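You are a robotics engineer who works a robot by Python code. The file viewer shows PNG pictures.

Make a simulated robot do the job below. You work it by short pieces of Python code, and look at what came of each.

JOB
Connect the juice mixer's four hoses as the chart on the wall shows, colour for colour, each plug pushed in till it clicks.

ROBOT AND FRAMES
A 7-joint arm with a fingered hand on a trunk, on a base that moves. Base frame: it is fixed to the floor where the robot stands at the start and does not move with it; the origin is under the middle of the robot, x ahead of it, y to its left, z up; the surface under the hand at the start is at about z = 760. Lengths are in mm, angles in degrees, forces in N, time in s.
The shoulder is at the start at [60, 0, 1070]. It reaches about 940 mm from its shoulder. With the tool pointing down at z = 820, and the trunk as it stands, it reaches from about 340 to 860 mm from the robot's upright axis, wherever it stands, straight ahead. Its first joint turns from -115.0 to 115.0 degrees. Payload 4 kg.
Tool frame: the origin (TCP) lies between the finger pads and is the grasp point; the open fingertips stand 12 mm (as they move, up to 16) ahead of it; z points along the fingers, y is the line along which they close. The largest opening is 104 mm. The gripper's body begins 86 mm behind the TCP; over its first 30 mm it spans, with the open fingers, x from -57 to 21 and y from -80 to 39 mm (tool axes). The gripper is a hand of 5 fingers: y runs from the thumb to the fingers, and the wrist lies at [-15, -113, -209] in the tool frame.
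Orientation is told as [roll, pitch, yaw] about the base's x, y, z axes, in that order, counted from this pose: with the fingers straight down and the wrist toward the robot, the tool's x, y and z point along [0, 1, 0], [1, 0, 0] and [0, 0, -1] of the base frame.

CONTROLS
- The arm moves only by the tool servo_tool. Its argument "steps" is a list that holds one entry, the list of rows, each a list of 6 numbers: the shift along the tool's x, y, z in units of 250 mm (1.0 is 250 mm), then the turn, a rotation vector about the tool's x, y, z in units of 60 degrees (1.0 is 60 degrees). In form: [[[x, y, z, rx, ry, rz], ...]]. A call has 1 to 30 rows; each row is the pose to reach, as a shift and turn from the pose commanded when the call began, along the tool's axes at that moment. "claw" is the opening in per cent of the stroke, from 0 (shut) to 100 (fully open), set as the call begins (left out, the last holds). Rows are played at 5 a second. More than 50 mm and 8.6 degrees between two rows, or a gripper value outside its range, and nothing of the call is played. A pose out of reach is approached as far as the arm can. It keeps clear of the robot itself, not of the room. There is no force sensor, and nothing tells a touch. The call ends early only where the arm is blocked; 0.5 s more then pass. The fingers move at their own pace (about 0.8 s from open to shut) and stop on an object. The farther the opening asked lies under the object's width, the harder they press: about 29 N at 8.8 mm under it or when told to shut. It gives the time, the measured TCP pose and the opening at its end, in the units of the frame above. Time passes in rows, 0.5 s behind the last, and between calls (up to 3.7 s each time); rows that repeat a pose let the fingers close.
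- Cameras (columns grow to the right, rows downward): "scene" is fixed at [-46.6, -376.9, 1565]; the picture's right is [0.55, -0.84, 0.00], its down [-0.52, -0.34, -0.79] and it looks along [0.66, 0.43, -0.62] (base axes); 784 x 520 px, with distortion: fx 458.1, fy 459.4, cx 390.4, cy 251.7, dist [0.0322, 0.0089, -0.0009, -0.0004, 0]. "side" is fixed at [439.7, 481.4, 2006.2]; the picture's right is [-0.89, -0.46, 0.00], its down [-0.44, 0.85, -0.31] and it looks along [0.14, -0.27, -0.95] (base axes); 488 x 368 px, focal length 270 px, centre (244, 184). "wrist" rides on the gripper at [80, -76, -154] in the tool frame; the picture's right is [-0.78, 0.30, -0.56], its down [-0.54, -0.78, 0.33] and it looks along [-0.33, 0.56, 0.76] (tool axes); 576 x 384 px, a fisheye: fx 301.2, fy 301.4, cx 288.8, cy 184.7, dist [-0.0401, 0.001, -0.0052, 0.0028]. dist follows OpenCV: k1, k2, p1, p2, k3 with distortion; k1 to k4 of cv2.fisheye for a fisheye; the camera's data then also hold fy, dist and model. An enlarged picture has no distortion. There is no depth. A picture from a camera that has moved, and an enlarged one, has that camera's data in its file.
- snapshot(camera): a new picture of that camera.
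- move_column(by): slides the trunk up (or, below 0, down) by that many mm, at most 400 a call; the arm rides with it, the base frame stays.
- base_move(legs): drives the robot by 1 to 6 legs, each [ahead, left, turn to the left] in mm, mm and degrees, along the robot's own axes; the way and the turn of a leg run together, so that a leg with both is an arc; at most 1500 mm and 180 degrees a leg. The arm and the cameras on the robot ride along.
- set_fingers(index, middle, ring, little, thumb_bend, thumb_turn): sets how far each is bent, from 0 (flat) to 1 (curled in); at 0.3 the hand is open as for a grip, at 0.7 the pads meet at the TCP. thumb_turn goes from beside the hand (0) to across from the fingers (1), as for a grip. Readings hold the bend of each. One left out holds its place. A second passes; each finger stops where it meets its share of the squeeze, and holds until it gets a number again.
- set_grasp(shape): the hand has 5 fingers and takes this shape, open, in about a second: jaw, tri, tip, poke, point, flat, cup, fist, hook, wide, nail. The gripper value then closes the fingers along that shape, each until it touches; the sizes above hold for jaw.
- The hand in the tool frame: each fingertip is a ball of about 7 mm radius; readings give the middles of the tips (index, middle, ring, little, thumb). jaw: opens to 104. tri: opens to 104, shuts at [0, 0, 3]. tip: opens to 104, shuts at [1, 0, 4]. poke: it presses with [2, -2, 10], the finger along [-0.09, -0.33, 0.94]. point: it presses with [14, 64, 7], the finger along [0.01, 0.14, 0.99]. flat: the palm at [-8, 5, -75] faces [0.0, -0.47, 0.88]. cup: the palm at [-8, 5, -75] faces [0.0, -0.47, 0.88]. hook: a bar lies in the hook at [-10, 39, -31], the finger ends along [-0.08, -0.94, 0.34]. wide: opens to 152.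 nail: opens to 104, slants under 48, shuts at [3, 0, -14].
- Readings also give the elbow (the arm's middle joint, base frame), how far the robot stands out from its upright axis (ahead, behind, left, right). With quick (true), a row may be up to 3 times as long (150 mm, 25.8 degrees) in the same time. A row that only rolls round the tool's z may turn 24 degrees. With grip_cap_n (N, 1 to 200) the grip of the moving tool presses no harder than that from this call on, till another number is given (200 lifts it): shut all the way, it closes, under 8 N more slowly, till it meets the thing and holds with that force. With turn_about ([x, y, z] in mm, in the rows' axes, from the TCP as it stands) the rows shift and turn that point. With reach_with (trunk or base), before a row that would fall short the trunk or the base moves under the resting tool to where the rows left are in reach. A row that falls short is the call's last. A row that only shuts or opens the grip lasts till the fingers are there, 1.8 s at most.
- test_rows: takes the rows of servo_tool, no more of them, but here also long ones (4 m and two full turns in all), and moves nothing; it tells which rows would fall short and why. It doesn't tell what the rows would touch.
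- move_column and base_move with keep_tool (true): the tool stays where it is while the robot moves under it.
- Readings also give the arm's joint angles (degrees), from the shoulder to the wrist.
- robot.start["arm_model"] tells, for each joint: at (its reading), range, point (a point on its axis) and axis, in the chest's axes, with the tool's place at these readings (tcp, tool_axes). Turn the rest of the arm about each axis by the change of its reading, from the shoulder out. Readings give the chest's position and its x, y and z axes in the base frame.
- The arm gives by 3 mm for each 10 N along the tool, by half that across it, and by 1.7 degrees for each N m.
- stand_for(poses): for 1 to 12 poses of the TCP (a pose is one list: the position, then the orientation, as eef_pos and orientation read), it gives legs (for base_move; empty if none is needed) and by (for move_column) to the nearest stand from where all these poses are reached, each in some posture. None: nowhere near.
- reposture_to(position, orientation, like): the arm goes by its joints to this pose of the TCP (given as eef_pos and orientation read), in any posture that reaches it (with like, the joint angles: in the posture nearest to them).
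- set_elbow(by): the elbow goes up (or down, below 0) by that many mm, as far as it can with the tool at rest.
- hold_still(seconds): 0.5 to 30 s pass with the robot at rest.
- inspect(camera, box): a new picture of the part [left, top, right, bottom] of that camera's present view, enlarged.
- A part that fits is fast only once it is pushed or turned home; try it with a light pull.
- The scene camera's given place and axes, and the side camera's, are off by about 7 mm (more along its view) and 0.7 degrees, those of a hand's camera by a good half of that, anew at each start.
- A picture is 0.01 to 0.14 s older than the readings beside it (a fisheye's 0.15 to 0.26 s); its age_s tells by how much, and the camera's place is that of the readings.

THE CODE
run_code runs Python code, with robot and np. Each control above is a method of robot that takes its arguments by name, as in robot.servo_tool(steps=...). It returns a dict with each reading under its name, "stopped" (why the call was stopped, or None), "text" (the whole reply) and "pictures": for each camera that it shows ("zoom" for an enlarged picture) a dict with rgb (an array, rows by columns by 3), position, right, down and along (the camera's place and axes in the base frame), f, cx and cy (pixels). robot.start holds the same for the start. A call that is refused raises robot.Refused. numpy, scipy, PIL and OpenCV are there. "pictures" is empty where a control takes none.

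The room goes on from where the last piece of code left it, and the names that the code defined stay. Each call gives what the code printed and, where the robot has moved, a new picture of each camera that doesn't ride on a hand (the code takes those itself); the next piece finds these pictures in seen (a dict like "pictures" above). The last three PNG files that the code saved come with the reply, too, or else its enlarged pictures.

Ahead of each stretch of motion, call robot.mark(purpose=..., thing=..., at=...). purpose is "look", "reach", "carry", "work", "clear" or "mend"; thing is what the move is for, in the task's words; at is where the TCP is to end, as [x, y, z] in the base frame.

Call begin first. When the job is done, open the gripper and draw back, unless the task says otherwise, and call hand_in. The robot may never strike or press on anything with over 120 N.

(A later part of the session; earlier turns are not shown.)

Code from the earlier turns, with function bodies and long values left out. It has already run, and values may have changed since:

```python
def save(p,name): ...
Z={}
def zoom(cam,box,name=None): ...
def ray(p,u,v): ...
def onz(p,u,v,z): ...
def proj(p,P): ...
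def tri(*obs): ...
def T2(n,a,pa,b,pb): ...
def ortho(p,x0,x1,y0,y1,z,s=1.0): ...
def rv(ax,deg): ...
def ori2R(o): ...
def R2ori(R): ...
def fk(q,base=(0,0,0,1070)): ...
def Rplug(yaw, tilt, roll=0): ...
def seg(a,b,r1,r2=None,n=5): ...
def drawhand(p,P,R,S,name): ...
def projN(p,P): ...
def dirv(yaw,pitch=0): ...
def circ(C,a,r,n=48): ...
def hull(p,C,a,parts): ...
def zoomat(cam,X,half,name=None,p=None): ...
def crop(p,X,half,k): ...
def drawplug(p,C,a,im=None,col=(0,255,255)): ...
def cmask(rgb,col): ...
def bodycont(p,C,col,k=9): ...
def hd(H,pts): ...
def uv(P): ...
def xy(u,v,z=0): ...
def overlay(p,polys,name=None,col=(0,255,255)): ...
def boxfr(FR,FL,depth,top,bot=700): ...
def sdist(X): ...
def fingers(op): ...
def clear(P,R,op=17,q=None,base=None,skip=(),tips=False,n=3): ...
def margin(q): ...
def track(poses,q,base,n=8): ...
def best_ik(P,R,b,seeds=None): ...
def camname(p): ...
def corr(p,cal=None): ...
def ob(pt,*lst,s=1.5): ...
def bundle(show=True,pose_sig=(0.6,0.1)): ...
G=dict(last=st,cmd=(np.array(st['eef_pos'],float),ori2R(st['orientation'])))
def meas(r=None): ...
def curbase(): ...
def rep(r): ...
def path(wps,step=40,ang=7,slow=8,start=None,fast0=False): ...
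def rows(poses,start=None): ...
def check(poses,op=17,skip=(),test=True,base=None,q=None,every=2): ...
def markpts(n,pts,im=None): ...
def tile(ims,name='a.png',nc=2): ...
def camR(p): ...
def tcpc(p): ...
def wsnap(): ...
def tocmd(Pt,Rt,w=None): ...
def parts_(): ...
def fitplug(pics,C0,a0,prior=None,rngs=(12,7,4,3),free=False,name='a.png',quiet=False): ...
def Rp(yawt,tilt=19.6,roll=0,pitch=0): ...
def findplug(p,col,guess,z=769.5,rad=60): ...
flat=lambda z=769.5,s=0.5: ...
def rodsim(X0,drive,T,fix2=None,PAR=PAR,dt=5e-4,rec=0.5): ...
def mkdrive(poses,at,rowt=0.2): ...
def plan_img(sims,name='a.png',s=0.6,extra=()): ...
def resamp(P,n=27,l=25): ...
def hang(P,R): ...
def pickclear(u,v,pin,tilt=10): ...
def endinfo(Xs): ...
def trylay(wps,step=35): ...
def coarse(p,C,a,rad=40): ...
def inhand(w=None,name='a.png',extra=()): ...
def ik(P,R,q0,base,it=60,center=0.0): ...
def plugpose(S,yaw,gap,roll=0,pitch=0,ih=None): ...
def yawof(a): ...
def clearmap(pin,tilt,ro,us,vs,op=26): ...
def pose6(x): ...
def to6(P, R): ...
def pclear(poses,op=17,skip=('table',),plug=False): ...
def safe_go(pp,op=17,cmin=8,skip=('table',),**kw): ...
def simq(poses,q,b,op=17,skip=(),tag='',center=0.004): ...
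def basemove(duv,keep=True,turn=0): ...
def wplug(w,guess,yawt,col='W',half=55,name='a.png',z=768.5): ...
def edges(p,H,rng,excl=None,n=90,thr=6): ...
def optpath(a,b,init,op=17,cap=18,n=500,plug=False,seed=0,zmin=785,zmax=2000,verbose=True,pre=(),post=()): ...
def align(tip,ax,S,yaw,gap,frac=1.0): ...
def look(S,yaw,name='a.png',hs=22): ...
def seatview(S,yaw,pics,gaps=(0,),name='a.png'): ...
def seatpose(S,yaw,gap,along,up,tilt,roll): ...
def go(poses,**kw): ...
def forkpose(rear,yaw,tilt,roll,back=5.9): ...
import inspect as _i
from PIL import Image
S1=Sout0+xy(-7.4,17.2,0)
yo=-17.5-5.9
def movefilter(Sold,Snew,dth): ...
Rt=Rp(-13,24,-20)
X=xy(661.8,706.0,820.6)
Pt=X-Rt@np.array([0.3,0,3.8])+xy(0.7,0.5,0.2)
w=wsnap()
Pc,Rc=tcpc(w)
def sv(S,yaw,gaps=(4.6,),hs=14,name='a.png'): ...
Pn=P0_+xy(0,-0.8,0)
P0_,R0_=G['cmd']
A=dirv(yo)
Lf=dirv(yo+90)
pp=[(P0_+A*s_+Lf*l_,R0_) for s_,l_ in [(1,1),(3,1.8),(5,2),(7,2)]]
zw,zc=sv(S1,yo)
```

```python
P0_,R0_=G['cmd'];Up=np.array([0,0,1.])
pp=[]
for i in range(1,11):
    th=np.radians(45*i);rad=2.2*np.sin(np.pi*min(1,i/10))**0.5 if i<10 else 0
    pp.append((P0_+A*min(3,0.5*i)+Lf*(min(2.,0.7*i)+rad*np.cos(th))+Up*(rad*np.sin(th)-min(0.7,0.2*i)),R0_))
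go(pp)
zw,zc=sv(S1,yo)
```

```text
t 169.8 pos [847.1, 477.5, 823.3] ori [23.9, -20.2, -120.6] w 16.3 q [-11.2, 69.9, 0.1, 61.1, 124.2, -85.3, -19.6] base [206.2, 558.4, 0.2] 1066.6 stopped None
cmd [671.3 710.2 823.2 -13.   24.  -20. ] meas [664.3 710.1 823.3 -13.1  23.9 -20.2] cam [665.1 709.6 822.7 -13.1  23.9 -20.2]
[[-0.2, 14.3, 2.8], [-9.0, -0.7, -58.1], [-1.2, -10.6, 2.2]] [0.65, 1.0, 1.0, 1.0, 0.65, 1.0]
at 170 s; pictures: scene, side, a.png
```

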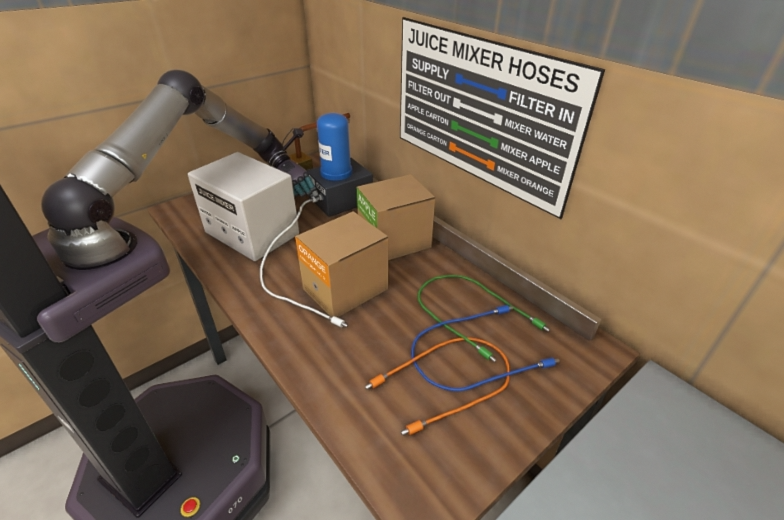

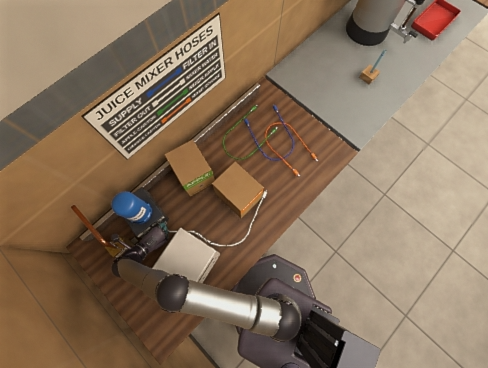

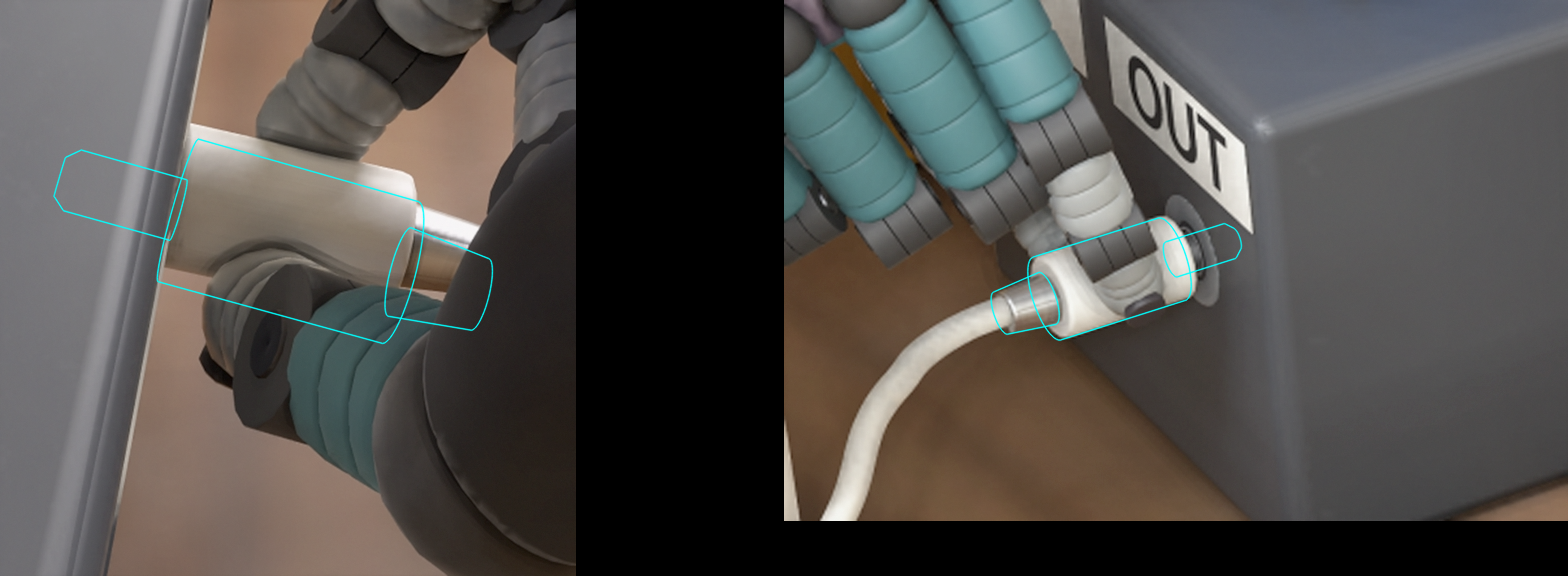

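```python
P0_,R0_=G['cmd']
pp=[(P0_+A*s_+Lf*l_,R0_) for s_,l_ in [(1,1),(2,2),(3,2.5),(4,2.5),(4,2.5)]]
go(pp,grip_cap_n=200)
zw,zc=sv(S1,yo,gaps=(4.6,))
```

```text
t 171.0 pos [851.6, 476.4, 823.0] ori [23.8, -20.4, -120.7] w 15.7 q [-11.1, 70.7, 0.1, 59.4, 124.2, -85.8, -20.4] base [206.1, 558.4, 0.2] 1066.5 stopped None
cmd [675.6 712.3 823.2 -13.   24.  -20. ] meas [668.9 710.4 823.  -13.2  23.8 -20.4] cam [667.4 711.6 821.1 -13.1  23.7 -20.2]
[[0.4, 14.6, 2.9], [-9.0, -0.7, -58.1], [-0.9, -10.5, 0.6]] [0.65, 1.0, 1.0, 1.0, 0.66, 1.0]
at 171 s; pictures: scene, side, a.png
```

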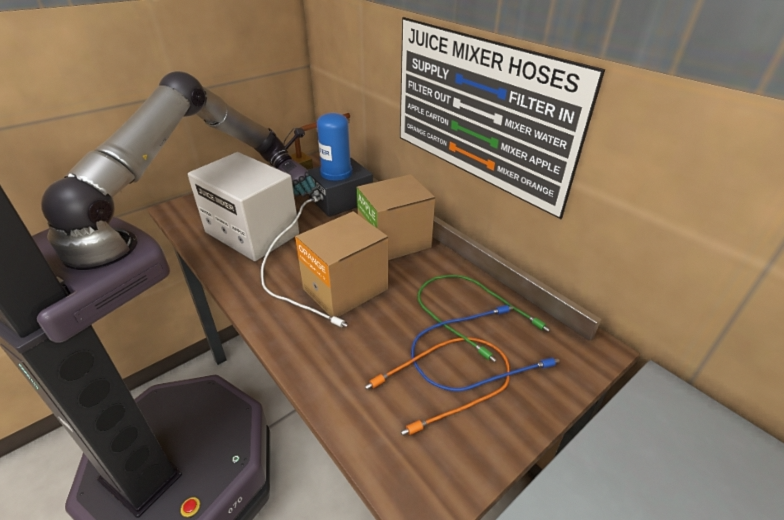

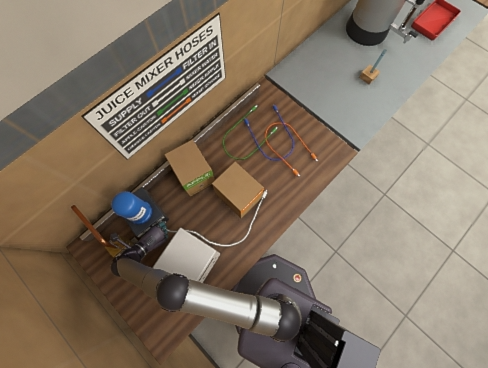

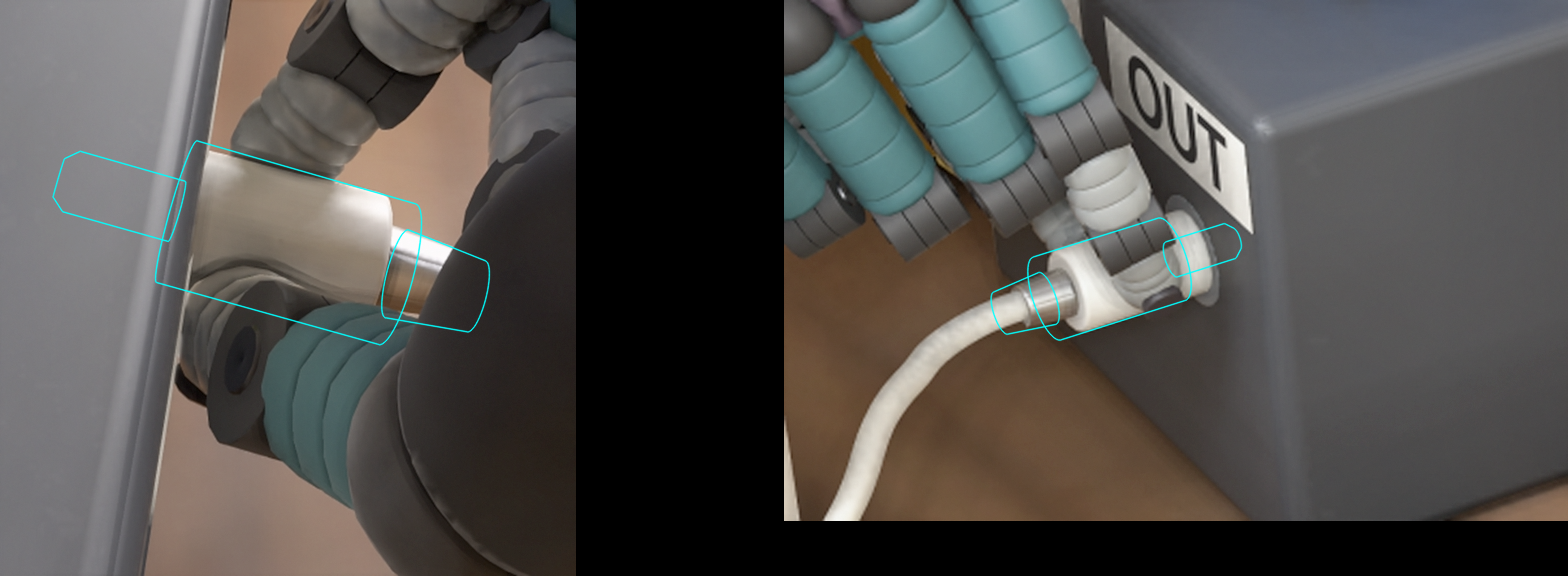

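```python
P0_,R0_=G['cmd']
pp=[(P0_+A*s_+Lf*l_,R0_) for s_,l_ in [(-2,-0.7),(-5,-1.5),(-8,-1.5),(-10.5,-1.5),(-11.5,-1.5)]]
go(pp,grip_cap_n=20)
zw,zc=sv(S1,yo,gaps=(0,))
```

```text
t 172.2 pos [847.6, 478.5, 822.2] ori [24.2, -20.1, -120.3] w 16.8 q [-11.4, 69.4, 0.2, 62.0, 123.8, -84.8, -18.9] base [206.4, 558.4, 0.2] 1067.0 stopped None
cmd [664.  711.9 823.2 -13.   24.  -20. ] meas [664.5 711.2 822.2 -12.8  24.2 -20.1] cam [665.  711.3 821.3 -12.8  24.1 -20. ]
[[3.2, 13.5, 2.9], [-9.3, -2.2, -58.6], [3.0, -10.4, 0.5]] [0.65, 1.0, 1.0, 1.0, 0.65, 1.0]
at 172 s; pictures: scene, side, a.png
```

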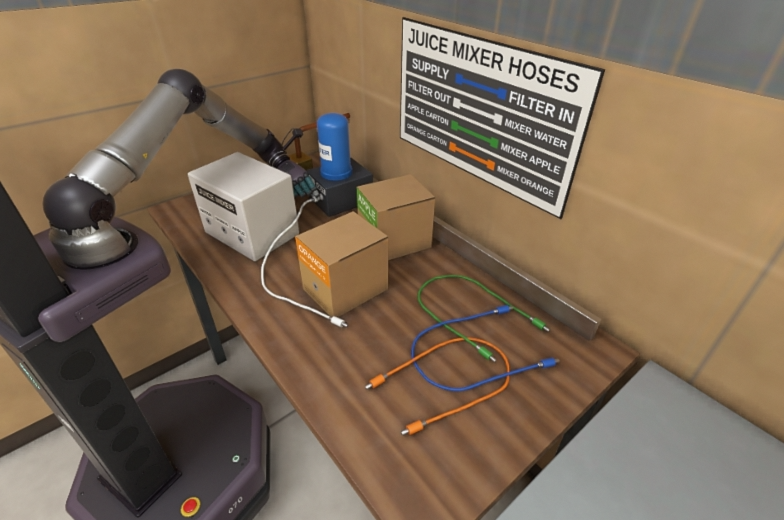

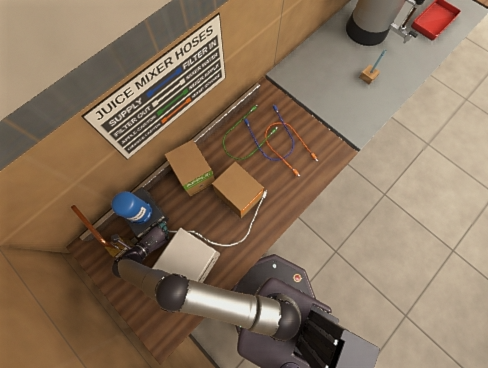

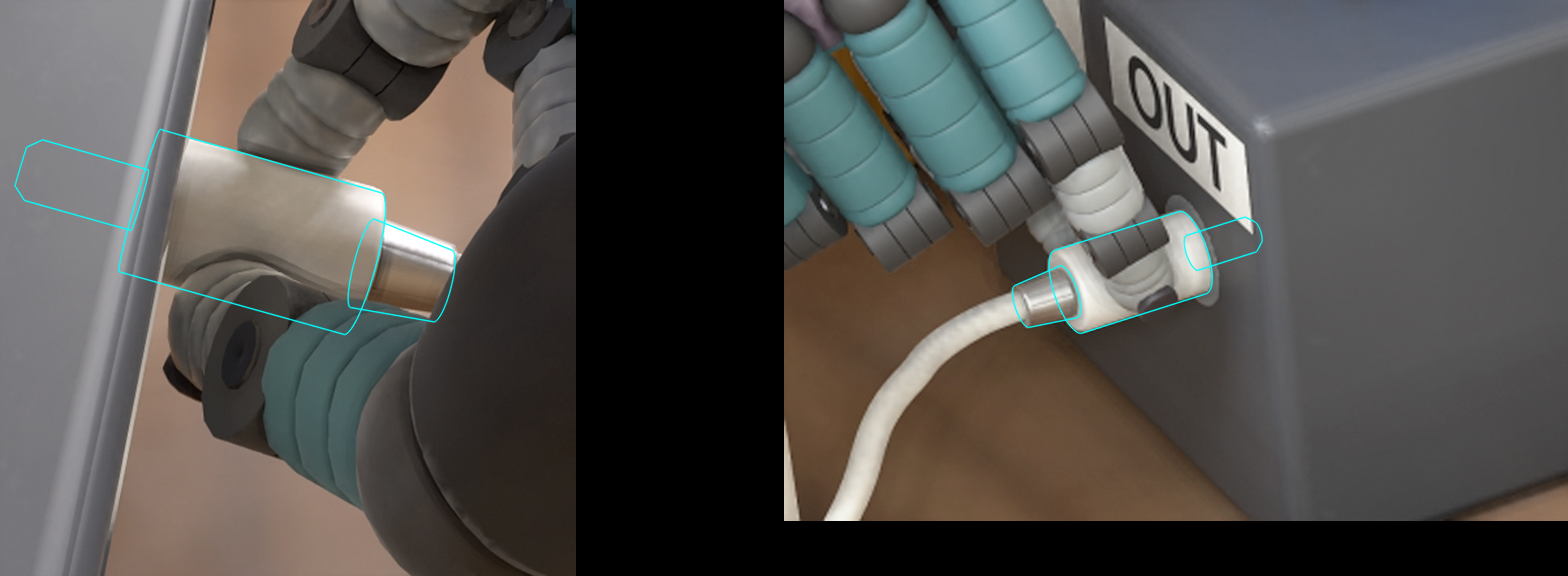

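```python
import time
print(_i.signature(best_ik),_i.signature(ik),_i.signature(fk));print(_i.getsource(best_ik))
g=xy(447,283,768.5)
p1=corr(zoomat('scene',g,22,None));p2=corr(zoomat('side',g,14,None))
C=findplug(p1,'W',g,768.5,rad=30)
C,a=fitplug([p1,p2],C,dirv(280-17.5),prior=flat(768.5,0.7),name='a.png')
print(uv(C),yawof(a)+17.5);W2=(C,a)
zz=zoomat('side',xy(480,500,770),90,'b')
```

```text
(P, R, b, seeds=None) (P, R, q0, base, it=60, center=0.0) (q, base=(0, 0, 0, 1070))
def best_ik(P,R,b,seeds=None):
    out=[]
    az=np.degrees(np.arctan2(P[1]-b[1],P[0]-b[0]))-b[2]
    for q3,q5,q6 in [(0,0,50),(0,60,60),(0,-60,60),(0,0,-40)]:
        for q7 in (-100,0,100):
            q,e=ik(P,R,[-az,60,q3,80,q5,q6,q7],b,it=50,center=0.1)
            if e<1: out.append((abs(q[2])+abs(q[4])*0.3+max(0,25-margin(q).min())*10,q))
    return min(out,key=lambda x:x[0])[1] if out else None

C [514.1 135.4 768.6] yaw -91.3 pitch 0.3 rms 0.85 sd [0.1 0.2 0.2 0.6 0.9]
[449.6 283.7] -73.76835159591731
at 172 s; pictures: a.png, b.png
```

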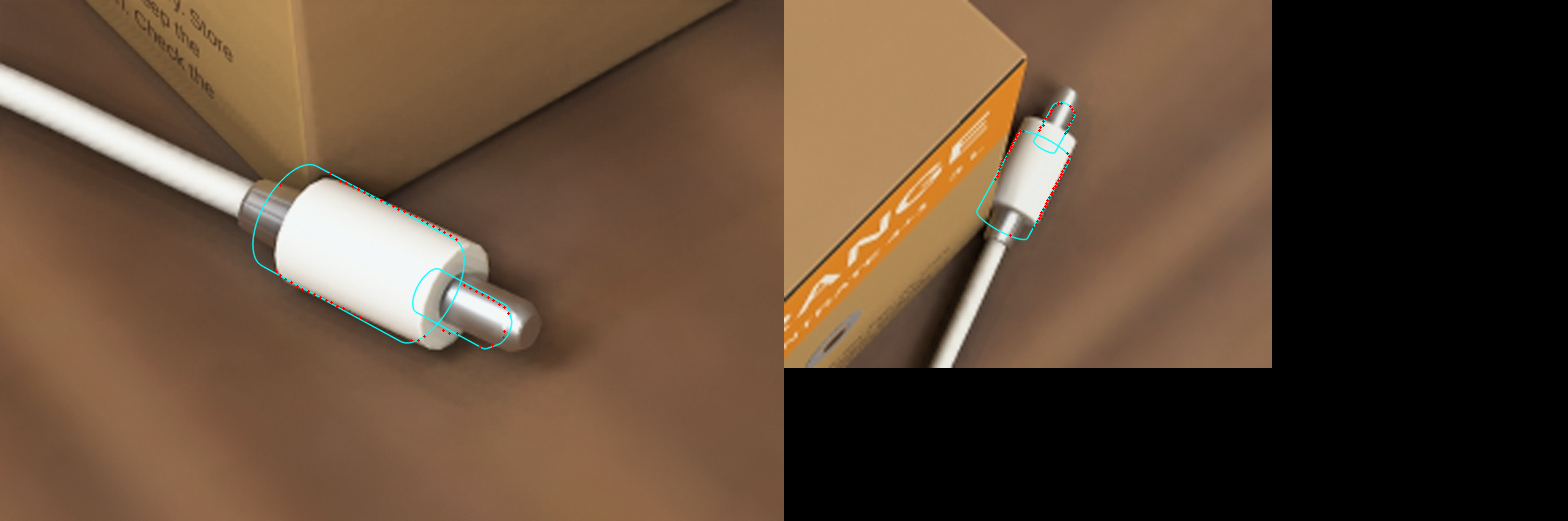

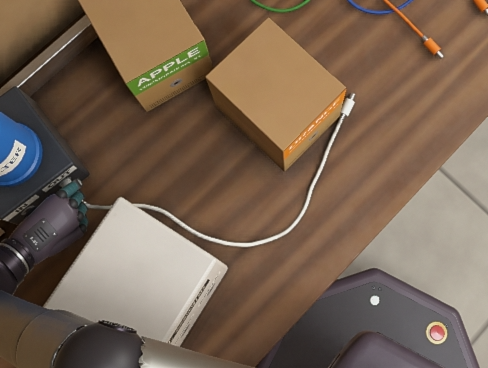

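```python
C,a=fitplug([p1,p2],C+a*4,a,prior=flat(768.5,0.7),name=None);W2=(C,a);print(uv(C),yawof(a)+17.5)
fingers_tri=fingers
def fingers_tip(op):
    h=op/2+7;s=[]
    s+=seg((14,25,-85),(8,34+op*.27,-45),11,10,4)+seg((8,34+op*.27,-45),(2,h+11,-18),10,9,3)+[(1,h,4,7)]
    s+=seg((2,-45,-60),(0,-h-12,-22),13,10,3)+[(-1,-h,3,7)]
    s+=[(-9,28,-60,11),(-9,30,-33,10),(-9,8,-24,9),(-30,27,-60,11),(-27,26,-40,10),(-26,5,-32,9),(-48,24,-65,11),(-45,22,-48,10),(-40,3,-41,9)]
    return np.array(s)
fingers=fingers_tip
TIPC=np.array([0,0,3.0])
def pinchpose(C,a,pin,tilt,roll,back=2.5,dz=0):
    R=Rp(pin,tilt,roll);return np.array(C)-a*back+[0,0,dz]-R@TIPC,R
b=curbase()
for pin in (255,265,275,285):
    for tilt in (-35,-25,-15,-5):
        P,R=pinchpose(C,a,pin,tilt,-2);q=best_ik(P,R,b)
        print(pin,tilt,None if q is None else (q.round(),round(margin(q).min())),clear(P,R,30,q,b,skip=('table',),n=2))
```

```text
C [514.  130.9 769.2] yaw -87.4 pitch 0.1 rms 0.51 sd [0.1 0.1 0.2 0.4 0.6]
[450.9 279.4] -69.90598145403118
255 -35 (array([ 65.,  81.,   4.,  39.,   1., 111., 139.]), 4) [('orange', -1), ('mixer', 210)]
255 -25 (array([ 61.,  76.,   1.,  47.,  -1., 103., 144.]), 12) [('orange', -11), ('apple', 203)]
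255 -15 (array([ 57.,  72.,  -3.,  53.,  -3.,  96., 150.]), 19) [('orange', -14), ('apple', 176)]
255 -5 (array([ 43.,  72., -25.,  59.,  11.,  90., 148.]), 24) [('orange', -28), ('apple', 141)]
265 -35 (array([ 62.,  82.,   3.,  37.,  -4., 112., 131.]), 3) [('orange', -1), ('mixer', 199)]
265 -25 (array([ 59.,  76.,   1.,  47.,  -6., 102., 137.]), 13) [('orange', -9), ('apple', 182)]
265 -15 (array([ 55.,  71.,  -2.,  55.,  -8.,  94., 144.]), 21) [('orange', -14), ('apple', 155)]
265 -5 (array([ 44.,  69., -18.,  62.,  -0.,  86., 145.]), 27) [('orange', -30), ('apple', 124)]
275 -35 (array([ 59.,  82.,   1.,  37.,  -9., 112., 124.]), 3) [('orange', -1), ('apple', 179)]
275 -25 (array([ 57.,  75.,   0.,  48., -12., 101., 131.]), 14) [('orange', -6), ('apple', 159)]
275 -15 (array([ 53.,  70.,  -2.,  57., -14.,  91., 138.]), 24) [('orange', -15), ('apple', 134)]
275 -5 (array([ 49.,  66.,  -5.,  65., -16.,  83., 146.]), 26) [('orange', -34), ('apple', 108)]
285 -35 (array([ 56.,  81.,   0.,  38., -14., 109., 116.]), 6) [('orange', 0), ('apple', 154)]
285 -25 (array([ 49.,  75., -12.,  51.,  -7.,  97., 120.]), 18) [('orange', -3), ('apple', 134)]
285 -15 (array([ 52.,  69.,  -1.,  61., -19.,  88., 133.]), 27) [('orange', -20), ('apple', 115)]
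285 -5 (array([ 48.,  64.,  -4.,  69., -22.,  79., 142.]), 30) [('orange', -43), ('apple', 96)]
at 172 s; pictures: none, as the robot has not moved
```

```python
for pin in (245,255,265):
    print('pin',pin)
    for u in (305,325,345):
        row=[]
        for v in (200,220,240,260,280):
            P,R=pinchpose(xy(u,v,768.5),dirv(pin-17.5),pin-8,20,-2);q=ik(P,R,[50,60,0,70,-10,75,150],b,it=60,center=0.05)
            row.append((clear(P,R,30,q[0],b,skip=('table',),n=1)[0][1],round(margin(q[0]).min()),round(q[1])))
        print(u,row)
pz=corr(Z['b'])
pts=[(88,206),(110,208),(135,206),(155,209),(180,224),(205,237),(240,244),(270,240),(295,226),(308,200),(318,175),(332,140),(343,116)]
zs_=[820,816,808,798,785,772,765,764,764,764,764,765,768]
H=np.array([onz(pz,*p_,z_) for p_,z_ in zip(pts,zs_)]);print(np.array([uv(h) for h in H]).round(),np.linalg.norm(np.diff(H,axis=0),axis=1).sum())
for tilt in (10,15,20,25):
    P,R=pinchpose(C,a,110,tilt,-2,back=-2);q=best_ik(P,R,b);print(tilt,q.round(),clear(P,R,30,q,b,skip=('table',),n=2,tips=True))
```

```text
pin 245
305 [(35, 9, 0), (22, 9, 0), (8, 9, 0), (-10, 10, 0), (-22, 11, 0)]
325 [(34, 8, 0), (21, 9, 0), (4, 9, 0), (-16, 10, 0), (-35, 10, 0)]
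345 [(33, 8, 0), (20, 8, 0), (2, 8, 0), (-17, 10, 0), (-37, 10, 0)]
pin 255
305 [(22, 10, 0), (6, 10, 0), (-11, 10, 0), (-20, 10, 0), (-21, 10, 0)]
325 [(21, 9, 0), (3, 9, 0), (-16, 9, 0), (-32, 10, 0), (-33, 11, 0)]
345 [(20, 9, 0), (3, 9, 0), (-17, 9, 0), (-37, 10, 0), (-39, 10, 0)]
pin 265
305 [(5, 11, 0), (-8, 11, 0), (-14, 11, 0), (-14, 11, 0), (-14, 11, 0)]
325 [(2, 11, 0), (-16, 11, 0), (-26, 10, 0), (-26, 10, 0), (-26, 10, 0)]
345 [(2, 11, 0), (-17, 10, 0), (-37, 10, 0), (-39, 10, 0), (-39, 11, 0)]
[[626. 704.]
 [599. 682.]
 [575. 652.]
 [551. 632.]
 [506. 620.]
 [464. 606.]
 [416. 573.]
 [385. 533.]
 [372. 488.]
 [387. 442.]
 [404. 399.]
 [430. 339.]
 [445. 295.]] 564.3709594188354
10 [  82.   58.    9.   86.   46.   48. -111.] [('orange', -3), ('apple', 193)]
15 [  81.   60.    8.   82.   45.   54. -106.] [('orange', 1), ('apple', 194)]
20 [  80.   63.    6.   77.   43.   60. -102.] [('orange', 4), ('apple', 195)]
25 [ 80.  66.   5.  72.  42.  65. -97.] [('orange', 4), ('apple', 196)]
at 172 s; pictures: none, as the robot has not moved
```

```python
for pin in (95,100,105):
  for tilt in (15,22):
    P,R=pinchpose(C,a,pin,tilt,0,back=-3);q=best_ik(P,R,b);print(pin,tilt,q.round(),clear(P,R,30,q,b,skip=('table',),n=2,tips=True))
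for pin,u,v in [(242,335,235),(242,335,225),(238,335,240),(235,330,250)]:
    P,R=pinchpose(xy(u,v,768.5),dirv(pin-17.5),pin-10,20,2);q=ik(P,R,[50,60,0,70,-10,75,150],b,it=60,center=0.05)
    print(pin,u,v,q[0].round(),clear(P,R,30,q[0],b,skip=('table',),n=1))
Pg,Rg=pinchpose(C,a,100,20,0,back=-3)
a6=to6(*G['cmd']);b6=to6(Pg+[0,0,45]+xy(0,-8,0),Rg)
wp=optpath(a6,b6,[[630,650,930,5,20,-10],[520,480,985,50,18,-5],[450,300,900,92,20,0]],op=35,cap=25,n=500,pre=[a6+[-8,-4,22,0,0,0]])
pp=path([pose6(x) for x in wp],step=42,ang=7.5);print(len(pp))
simq(pp,np.array(G['last']['joint angles']),b,op=35,skip=('table',))
print(robot.test_rows(steps=[rows(pp[:30])])['text'][:400])
```

```text
95 15 [  81.   57.    8.   89.   53.   42. -102.] [('orange', 11), ('apple', 198)]
95 22 [ 81.  60.   6.  84.  51.  51. -96.] [('orange', 11), ('apple', 201)]
100 15 [  81.   58.    7.   87.   49.   46. -102.] [('orange', 8), ('apple', 196)]
100 22 [ 80.  61.   5.  81.  48.  55. -97.] [('orange', 9), ('apple', 198)]
105 15 [  80.   59.    7.   84.   46.   50. -103.] [('orange', 5), ('apple', 194)]
105 22 [ 79.  63.   5.  78.  45.  58. -97.] [('orange', 7), ('apple', 196)]
242 335 235 [ 34.  73. -47.  77.  23.  78. 164.] [('orange', 12)]
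242 335 225 [ 36.  74. -46.  75.  22.  78. 164.] [('orange', 22)]
238 335 240 [ 33.  75. -51.  76.  28.  81. 164.] [('orange', 14)]
235 330 250 [ 31.  76. -53.  78.  32.  82. 164.] [('orange', 11)]
[[ 650.  667.  940.   11.    5.  -18.]
 [ 533.  451. 1008.   48.    9.   -8.]
 [ 441.  253.  919.   84.   17.   -2.]] 
 [11. 15. 18. 21. 22. 23. 24. 28. 33. 36. 38. 39. 43. 48. 41. 39. 41. 46.
 55. 65. 76. 86. 90. 84. 79. 75. 72. 70. 69. 65. 62. 60. 58. 55. 53. 49.
 45. 41. 37. 32. 28. 25. 25. 29. 34. 38. 37. 36. 34. 32. 29. 25. 21. 16.]
22
 22 rows; end q [ 112.  108.  106.   92.   87.  -78. -172.] err 118 margin 0 jump 61 ('filter', 19, 0)
would fall short: row 16, 17, 18, 19, 20, 21, 22 (row 16: the arm would meet the robot's body; short by 21.0 mm and 3.0 degrees; another posture of the arm reaches the last pose; with reach_with the robot looks for a place from which the rows are in reach)
fingertips at the last pose, as now bent (base frame): [[525.0, 121.0, 815.0], [504.0, 91.0, 869.0], [500.0, 74.0, 870.0], [498.0, 62.0, 870.0]
at 172 s; pictures: scene, side
```

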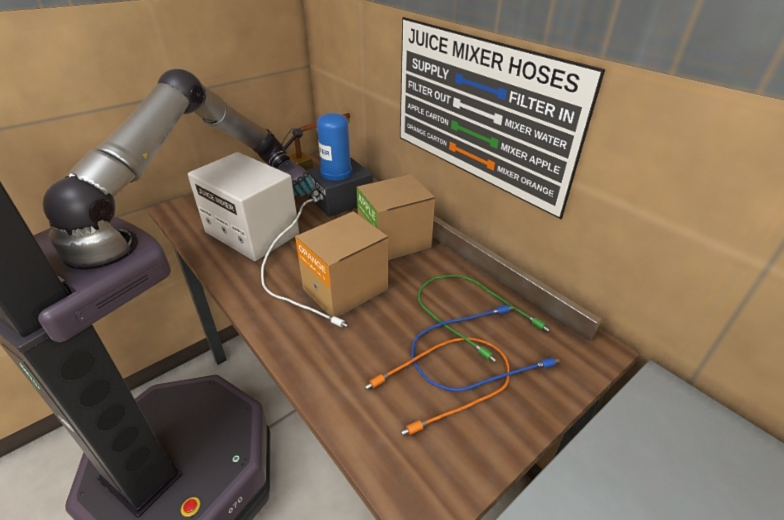

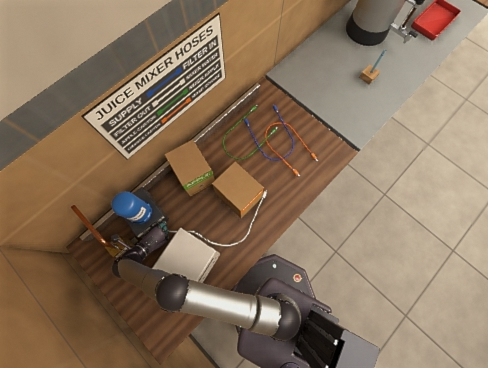

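```python
q0=np.array(G['last']['joint angles'])
for tilt,ro in ((18,3),(18,7)):
  for pin in (250,260,270):
    print('tilt',tilt,'roll',ro,'pin',pin,[[clear(*pinchpose(xy(u,v,768.5),dirv(pin-17.5),pin-12,tilt,ro),30,skip=('table',),n=1)[0][1] for v in (230,250,270,290)] for u in (300,325,350,375)])
def sweeppose(u,v,pin,tilt=15,ro=0,z=768.0):
    R=Rp(pin,tilt,ro);return xy(u,v,z)-R@np.array([0.5,0,3.5]),R
s1=sweeppose(425,402,-20);s2=sweeppose(385,365,-32);s3=sweeppose(335,330,-48)
for s_ in (s1,s2,s3):print(clear(*s_,0,tips=True,skip=('table',)))
a6=to6(*G['cmd']);b6=to6(s1[0]+xy(-4,2,30),s1[1])
wp=optpath(a6,b6,[[620,620,900,-15,15,-10],[520,520,900,-15,15,0],[430,430,860,-20,15,0]],op=30,cap=25,n=600,pre=[a6+[-8,-4,22,0,0,0]])
pp=path([pose6(x) for x in wp]+[s1],step=42,ang=7.5,slow=6);print(len(pp))
simq(pp,q0,b,op=30,skip=('table',))
pk=pinchpose(xy(335,255,768.5),dirv(255-17.5),243,18,6)
allp=pp[2::3]+[s1,s2,s3,(s3[0]+[0,0,40],Rp(-70,15,0)),(pk[0]+[0,0,40],Rp(-95,18,4)),pk]
print(robot.test_rows(steps=[rows(allp)])['text'][:700])
```

```text
tilt 18 roll 3 pin 250 [[24, 10, 2, 1], [13, -4, -17, -18], [8, -12, -30, -34], [5, -14, -33, -47]]
tilt 18 roll 3 pin 260 [[13, 6, 5, 4], [0, -12, -14, -14], [-8, -25, -29, -29], [-8, -28, -43, -43]]
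tilt 18 roll 3 pin 270 [[12, 12, 11, 11], [-6, -8, -8, -8], [-22, -27, -27, -27], [-24, -43, -43, -43]]
tilt 18 roll 7 pin 250 [[28, 18, 13, 13], [14, 0, -6, -7], [4, -13, -24, -24], [2, -18, -38, -39]]
tilt 18 roll 7 pin 260 [[23, 18, 18, 18], [6, -1, -1, -1], [-8, -20, -21, -21], [-13, -33, -39, -39]]
tilt 18 roll 7 pin 270 [[26, 26, 26, 26], [6, 5, 5, 5], [-13, -15, -15, -15], [-26, -35, -35, -35]]
[('orange', 13), ('mixer', 39), ('apple', 166)]
[('orange', -2), ('mixer', 74), ('apple', 183)]
[('orange', 14), ('mixer', 116), ('apple', 224)]
[[649. 657. 975. -11.   8. -15.]
 [490. 521. 918. -19.  11.  -5.]
 [390. 453. 839. -22.  15.  -2.]] 
 [12. 15. 18. 19. 21. 22. 22. 24. 25. 28. 34. 42. 47. 47. 40. 35. 34. 35.
 28. 25. 25. 24. 25. 27. 30. 33. 37. 42. 43. 35. 28. 24. 25. 31. 31. 31.
 32. 34. 33. 33. 35. 33. 24. 14.]
18
 18 rows; end q [ 22.  46. -11. 122.  96. -31.   4.] err 0 margin 21 jump 10 ('orange', 10, 17)
every row is in reach
fingertips at the last pose, as now bent (base frame): [[384.0, 152.0, 767.0], [413.0, 167.0, 824.0], [426.0, 178.0, 826.0], [436.0, 186.0, 826.0], [402.0, 135.0, 771.0]]
at 172 s; pictures: scene, side
```

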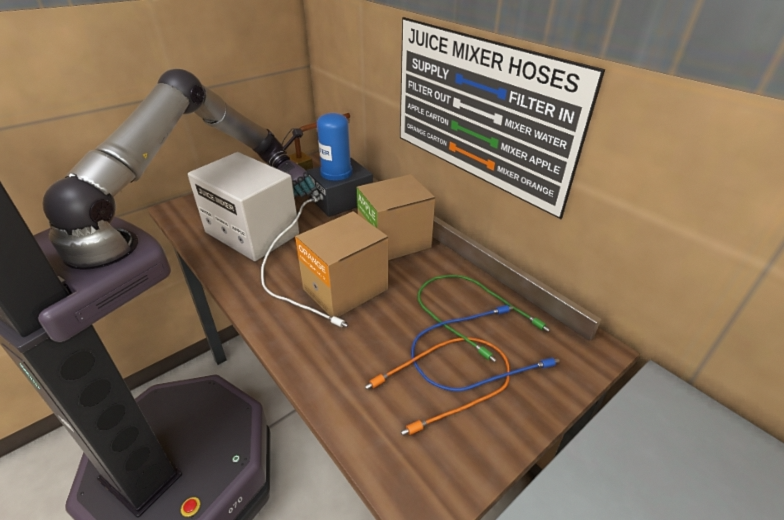

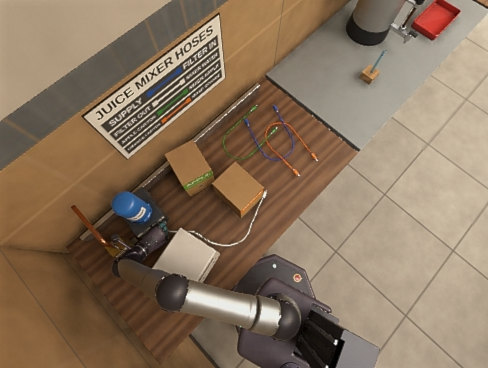

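```python
s1=sweeppose(427,404,-14,18,z=767.5);print(clear(*s1,4,tips=True,skip=('table',)))
b6=to6(s1[0]+xy(-5,3,28),s1[1])
wp=optpath(a6,b6,[[640,655,960,-11,10,-14],[500,525,925,-14,13,-5],[415,445,850,-14,17,-1]],op=30,cap=22,n=500,pre=[a6+[-7,-4,22,0,0,0]])
pp=path([pose6(x) for x in wp]+[s1],step=42,ang=7.5,slow=6);pp=[G['cmd']]+pp
print([to6(*p_).round().tolist() for p_ in pp])
q,e,m,c=simq(pp,q0,b,op=30,skip=('table',))
k=int(np.argmin([np.linalg.norm(uv(p_[0])-np.array([440,470])) for p_ in pp]));print(k)
```

```text
[('orange', 15), ('mixer', 41), ('apple', 182)]
[[640. 658. 961. -13.  10. -16.]
 [515. 535. 933. -16.  12.  -6.]
 [416. 470. 861. -15.  16.  -1.]] 
 [11. 14. 17. 19. 21. 21. 20. 21. 22. 24. 29. 32. 31. 24. 22. 24. 27. 22.
 21. 22. 24. 27. 31. 35. 39. 42. 45. 39. 31. 24. 22. 24. 30. 33. 33. 33.
 33. 32. 26. 20. 17.]
[[664.0, 712.0, 823.0, -13.0, 24.0, -20.0], [658.0, 709.0, 842.0, -13.0, 24.0, -20.0], [652.0, 701.0, 873.0, -13.0, 21.0, -19.0], [649.0, 690.0, 911.0, -13.0, 18.0, -18.0], [646.0, 673.0, 948.0, -13.0, 13.0, -17.0], [630.0, 643.0, 960.0, -14.0, 10.0, -14.0], [603.0, 612.0, 955.0, -15.0, 11.0, -12.0], [574.0, 585.0, 949.0, -15.0, 11.0, -10.0], [544.0, 558.0, 942.0, -16.0, 12.0, -8.0], [513.0, 534.0, 932.0, -16.0, 12.0, -5.0], [480.0, 514.0, 918.0, -16.0, 13.0, -4.0], [449.0, 497.0, 899.0, -15.0, 14.0, -3.0], [422.0, 479.0, 874.0, -15.0, 15.0, -1.0], [415.0, 452.0, 845.0, -15.0, 16.0, -0.0], [418.0, 424.0, 822.0, -14.0, 17.0, -0.0], [420.0, 408.0, 799.0, -14.0, 18.0, -0.0], [423.0, 405.0, 781.0, -14.0, 18.0, -0.0], [425.0, 404.0, 771.0, -14.0, 18.0, -0.0]]
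 18 rows; end q [ 21.  47. -12. 126.  78. -30.  19.] err 0 margin 21 jump 11 ('filter', 13, 0)
12
at 172 s; pictures: none, as the robot has not moved
```

```python
robot.mark(purpose='clear',thing='white hose plug in FILTER OUT',at=[float(x) for x in pp[11][0]])
go(pp[:12],claw=33,grip_cap_n=20)
robot.mark(purpose='reach',thing='white hose',at=[float(x) for x in s1[0]])
go(pp[12:],claw=4,grip_cap_n=5)
print(to6(*meas()),G['last']['fingertips'])
w=wsnap();Image.fromarray(w['rgb']).resize((1152,768)).save('w.png')
zc=corr(zoomat('scene',S1-dirv(yo)*10,14,None));zd=corr(zoomat('scene',xy(420,380,780),45,None))
tile([drawplug(zc,S1-dirv(yo)*13.55,dirv(yo)),zd['rgb']],'a.png')
```

```text
t 175.9 pos [575.6, 339.1, 898.8] ori [13.9, -2.9, -122.8] w 37.0 q [13.9, 23.7, -0.1, 123.7, 122.4, -52.0, -21.9] base [206.2, 558.5, 0.2] 1068.5 stopped None
t 177.6 pos [525.8, 255.3, 771.7] ori [18.2, -0.2, -121.5] w 6.2 q [19.2, 47.0, -14.5, 126.6, 76.4, -28.5, 21.6] base [206.2, 558.5, 0.2] 1068.7 stopped None
[424.7 401.6 771.7 -14.   18.2  -0.2] [[1.0, 8.7, 4.1], [-9.7, -3.1, -48.0], [-25.0, -7.2, -55.6], [-35.2, -7.7, -62.1], [0.2, -9.8, 3.7]]
at 178 s; pictures: scene, side, w.png, a.png
```

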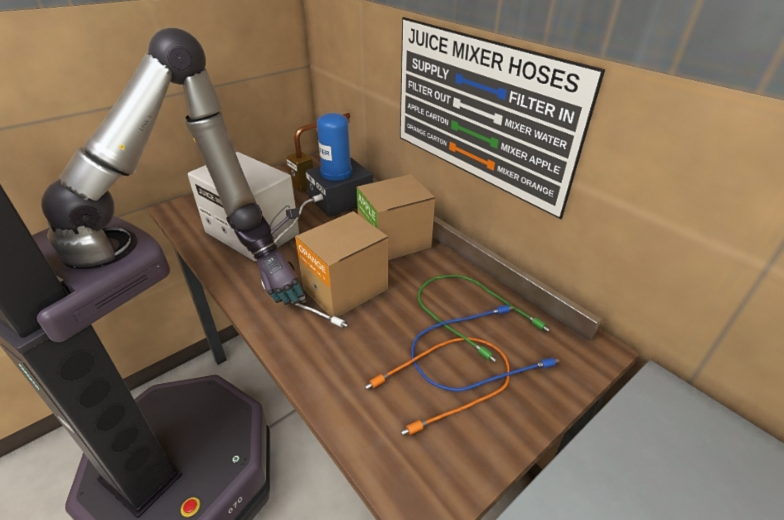

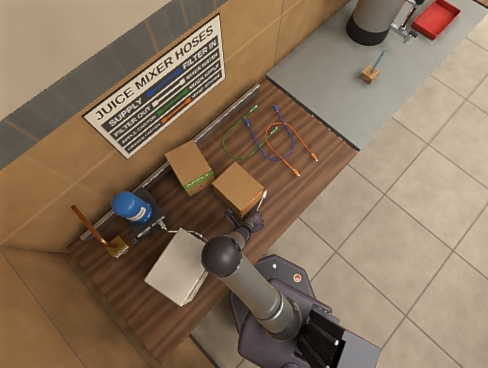

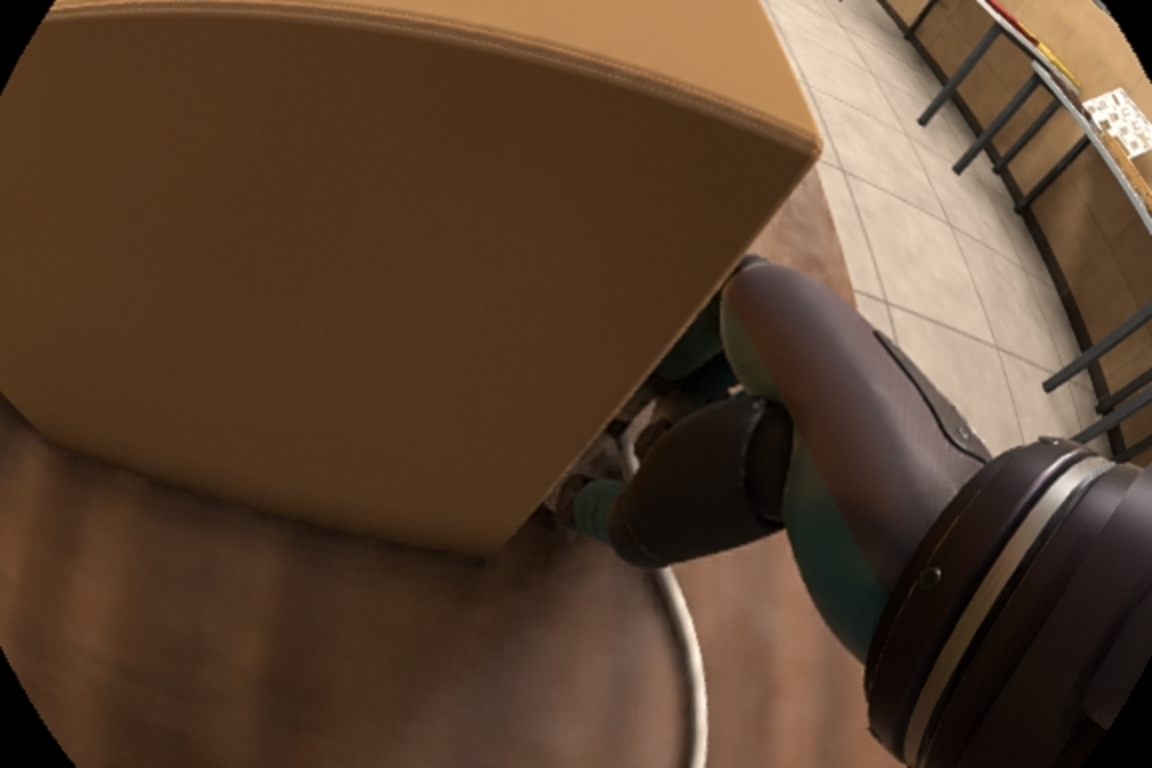

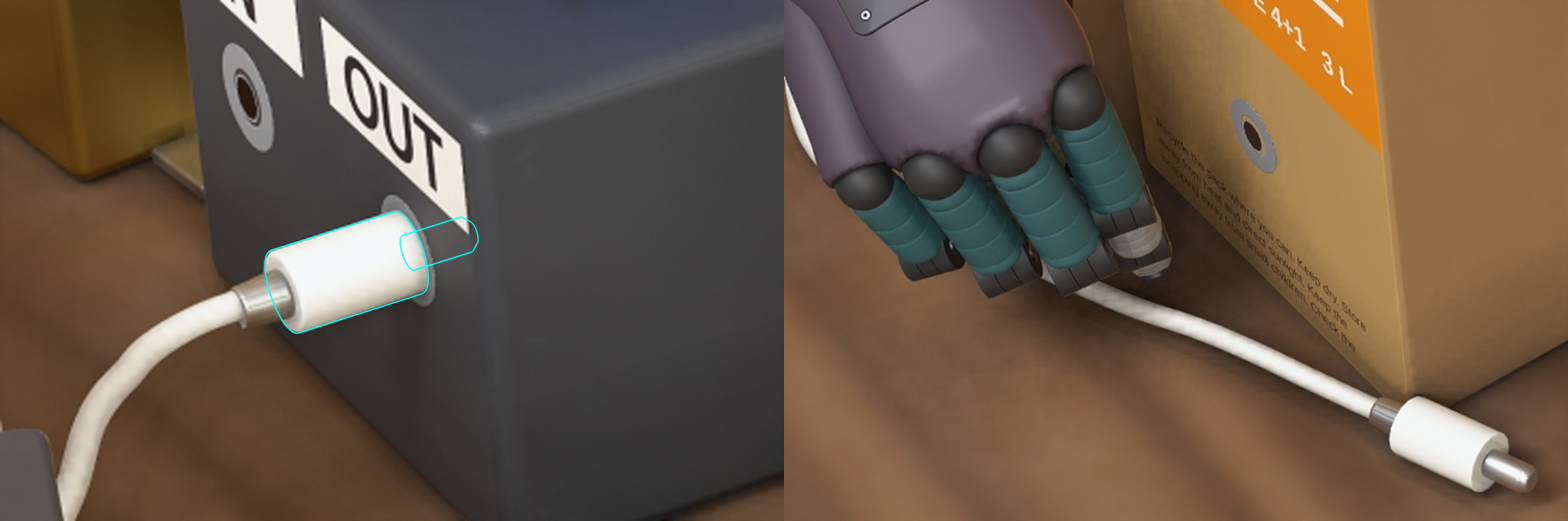

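```python
s2=sweeppose(392,392,-17,18,z=766.6);s3=sweeppose(350,376,-26,18,z=766.6)
pp=path([s2,s3],step=12,ang=3,slow=6);print(len(pp))
robot.mark(purpose='carry',thing='white hose',at=[float(x) for x in s3[0]])
safe_go(pp,op=4,cmin=6)
print(to6(*meas()))
zd=corr(zoomat('scene',xy(370,330,780),60,None));ze=corr(zoomat('side',xy(400,380,770),60,None))
tile([zd['rgb'],ze['rgb']],'a.png')
```

```text
9
 9 rows; end q [ 24.  47. -16. 133.  74. -29.  31.] err 0 margin 19 jump 2 ('orange', 13, 4)
t 180.1 pos [446.7, 251.1, 772.5] ori [18.6, 0.2, -133.3] w 3.2 q [24.7, 46.5, -15.9, 133.3, 71.4, -29.3, 33.2] base [206.2, 558.4, 0.2] 1068.6 stopped None
[350.5 373.8 772.5 -25.8  18.6   0.2]
at 180 s; pictures: scene, side, a.png
```

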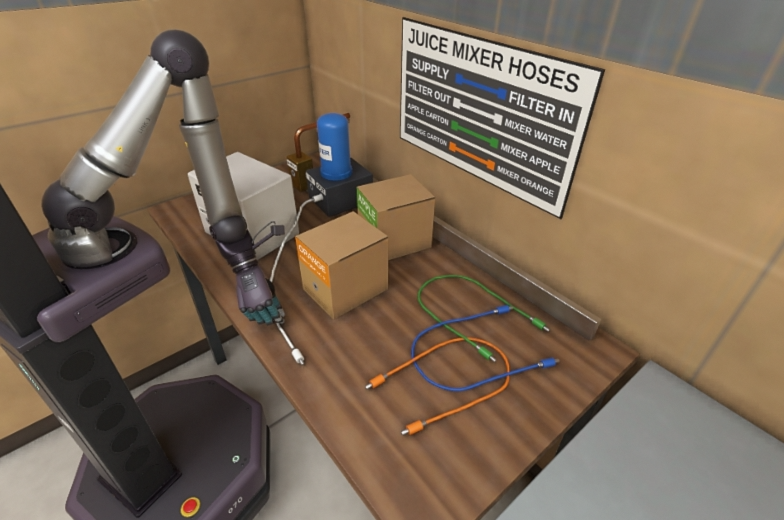

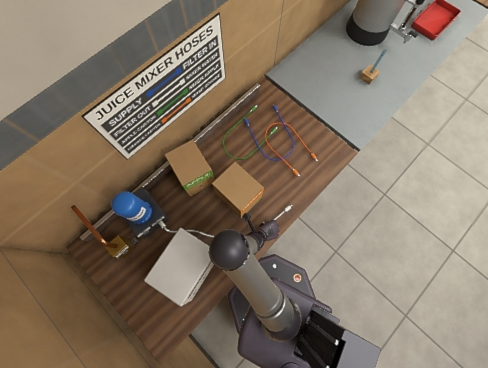

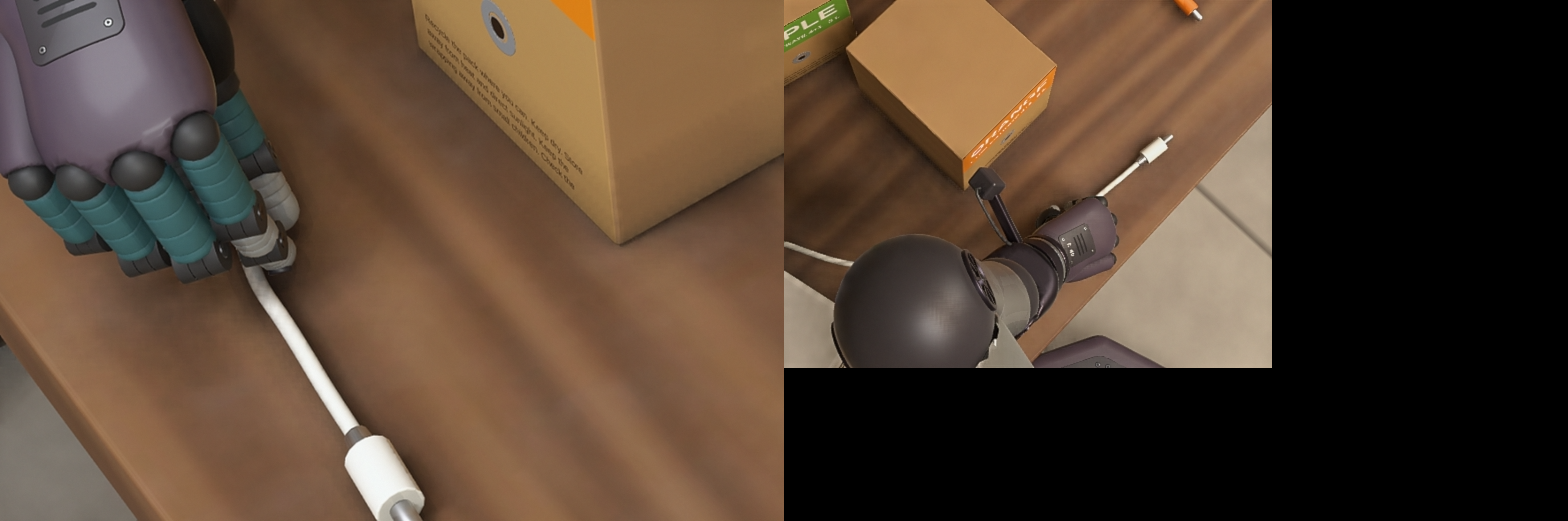

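```python
def mplug(col,g,pin,name='a.png',rad=30,cams=('scene','side')):
    ps=[corr(zoomat(c_,g,{'scene':22,'side':14}[c_],None)) for c_ in cams]
    C=findplug(ps[0],col,g,768.5,rad=rad);a=dirv(pin-17.5);best=None
    C=coarse(ps[0],C,a,40);o=ps[0]['position'];C=o+(C-o)*(768.5-o[2])/(C[2]-o[2])
    C,a=fitplug(ps,C,a,prior=flat(768.5,0.7),name=name,quiet=True);print(uv(C),round(C[2],1),'pin %.1f'%((yawof(a)+17.5)%360));return C,a
ps=corr(robot.snapshot(camera='scene')['pictures']['scene']);g=onz(ps,297,356,768.5)
C,a=mplug('W',g,262)
for sk in (-8,-14,-20):
  print(sk,[[clear(*pinchpose(C+xy(du,0,0),a,yawof(a)+17.5+sk,tilt,ro),30,skip=('table',),n=1)[0][1] for du in (0,-15,-25)] for tilt,ro in ((18,3),(18,7),(14,5))])
```

```text
[327.1 250.1] 769.2 pin 263.9
-8 [[-10, 0, 8], [3, 14, 22], [2, 13, 21]]
-14 [[-13, -3, 5], [-1, 10, 18], [1, 13, 20]]
-20 [[-11, -1, 5], [-3, 9, 16], [4, 15, 22]]
at 180 s; pictures: a.png
```

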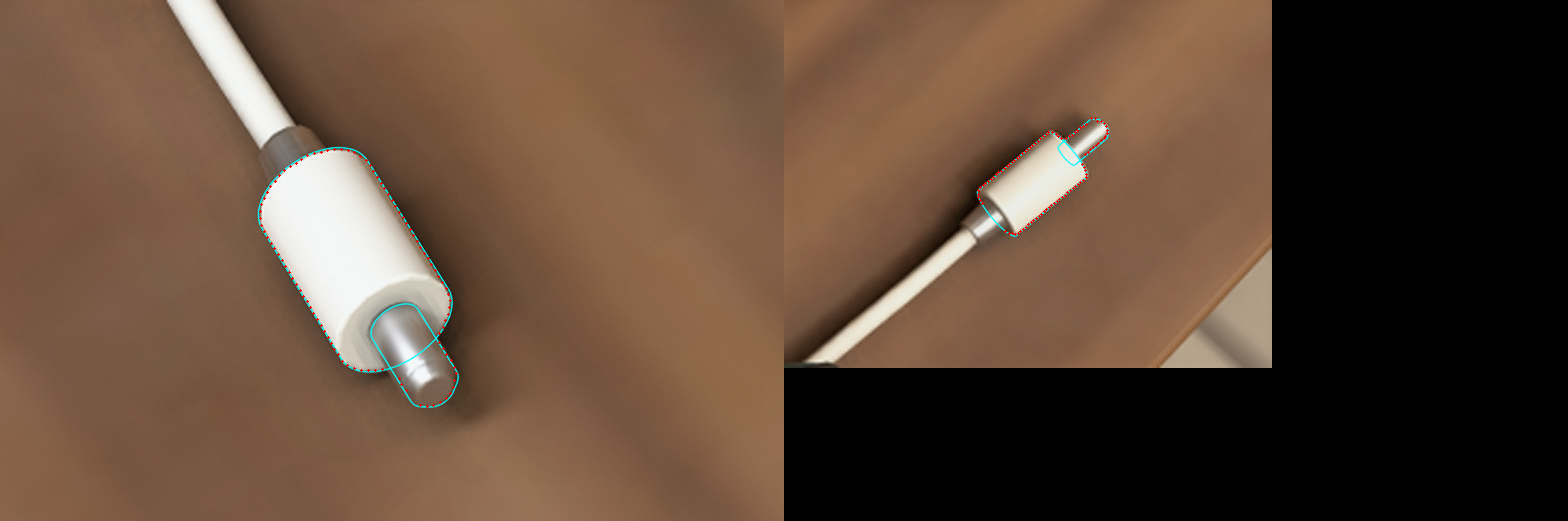

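```python
s4=sweeppose(332,366,-33,18,z=766.6)
pp=path([s4],step=9,ang=3,slow=6)
robot.mark(purpose='carry',thing='white hose',at=[float(x) for x in s4[0]])
up=path([pose6((336,360,785,-37,18,0)),pose6((325,330,812,-55,18,2))],step=25,ang=7,slow=14,start=s4)
safe_go(pp+up,op=4,cmin=6)
ps=corr(robot.snapshot(camera='scene')['pictures']['scene'])
ze=corr(zoomat('side',xy(350,330,770),60,'a'))
```

```text
9 rows; end q [ 35.  39. -13. 124. 121. -36.  -2.] err 0 margin 20 jump 11 ('orange', 24, 0)
t 183.3 pos [406.8, 216.4, 812.9] ori [18.0, 2.0, -162.4] w 3.9 q [35.7, 38.7, -12.6, 124.9, 119.4, -36.0, -1.0] base [206.2, 558.4, 0.2] 1068.5 stopped None
at 183 s; pictures: scene, side, a.png
```

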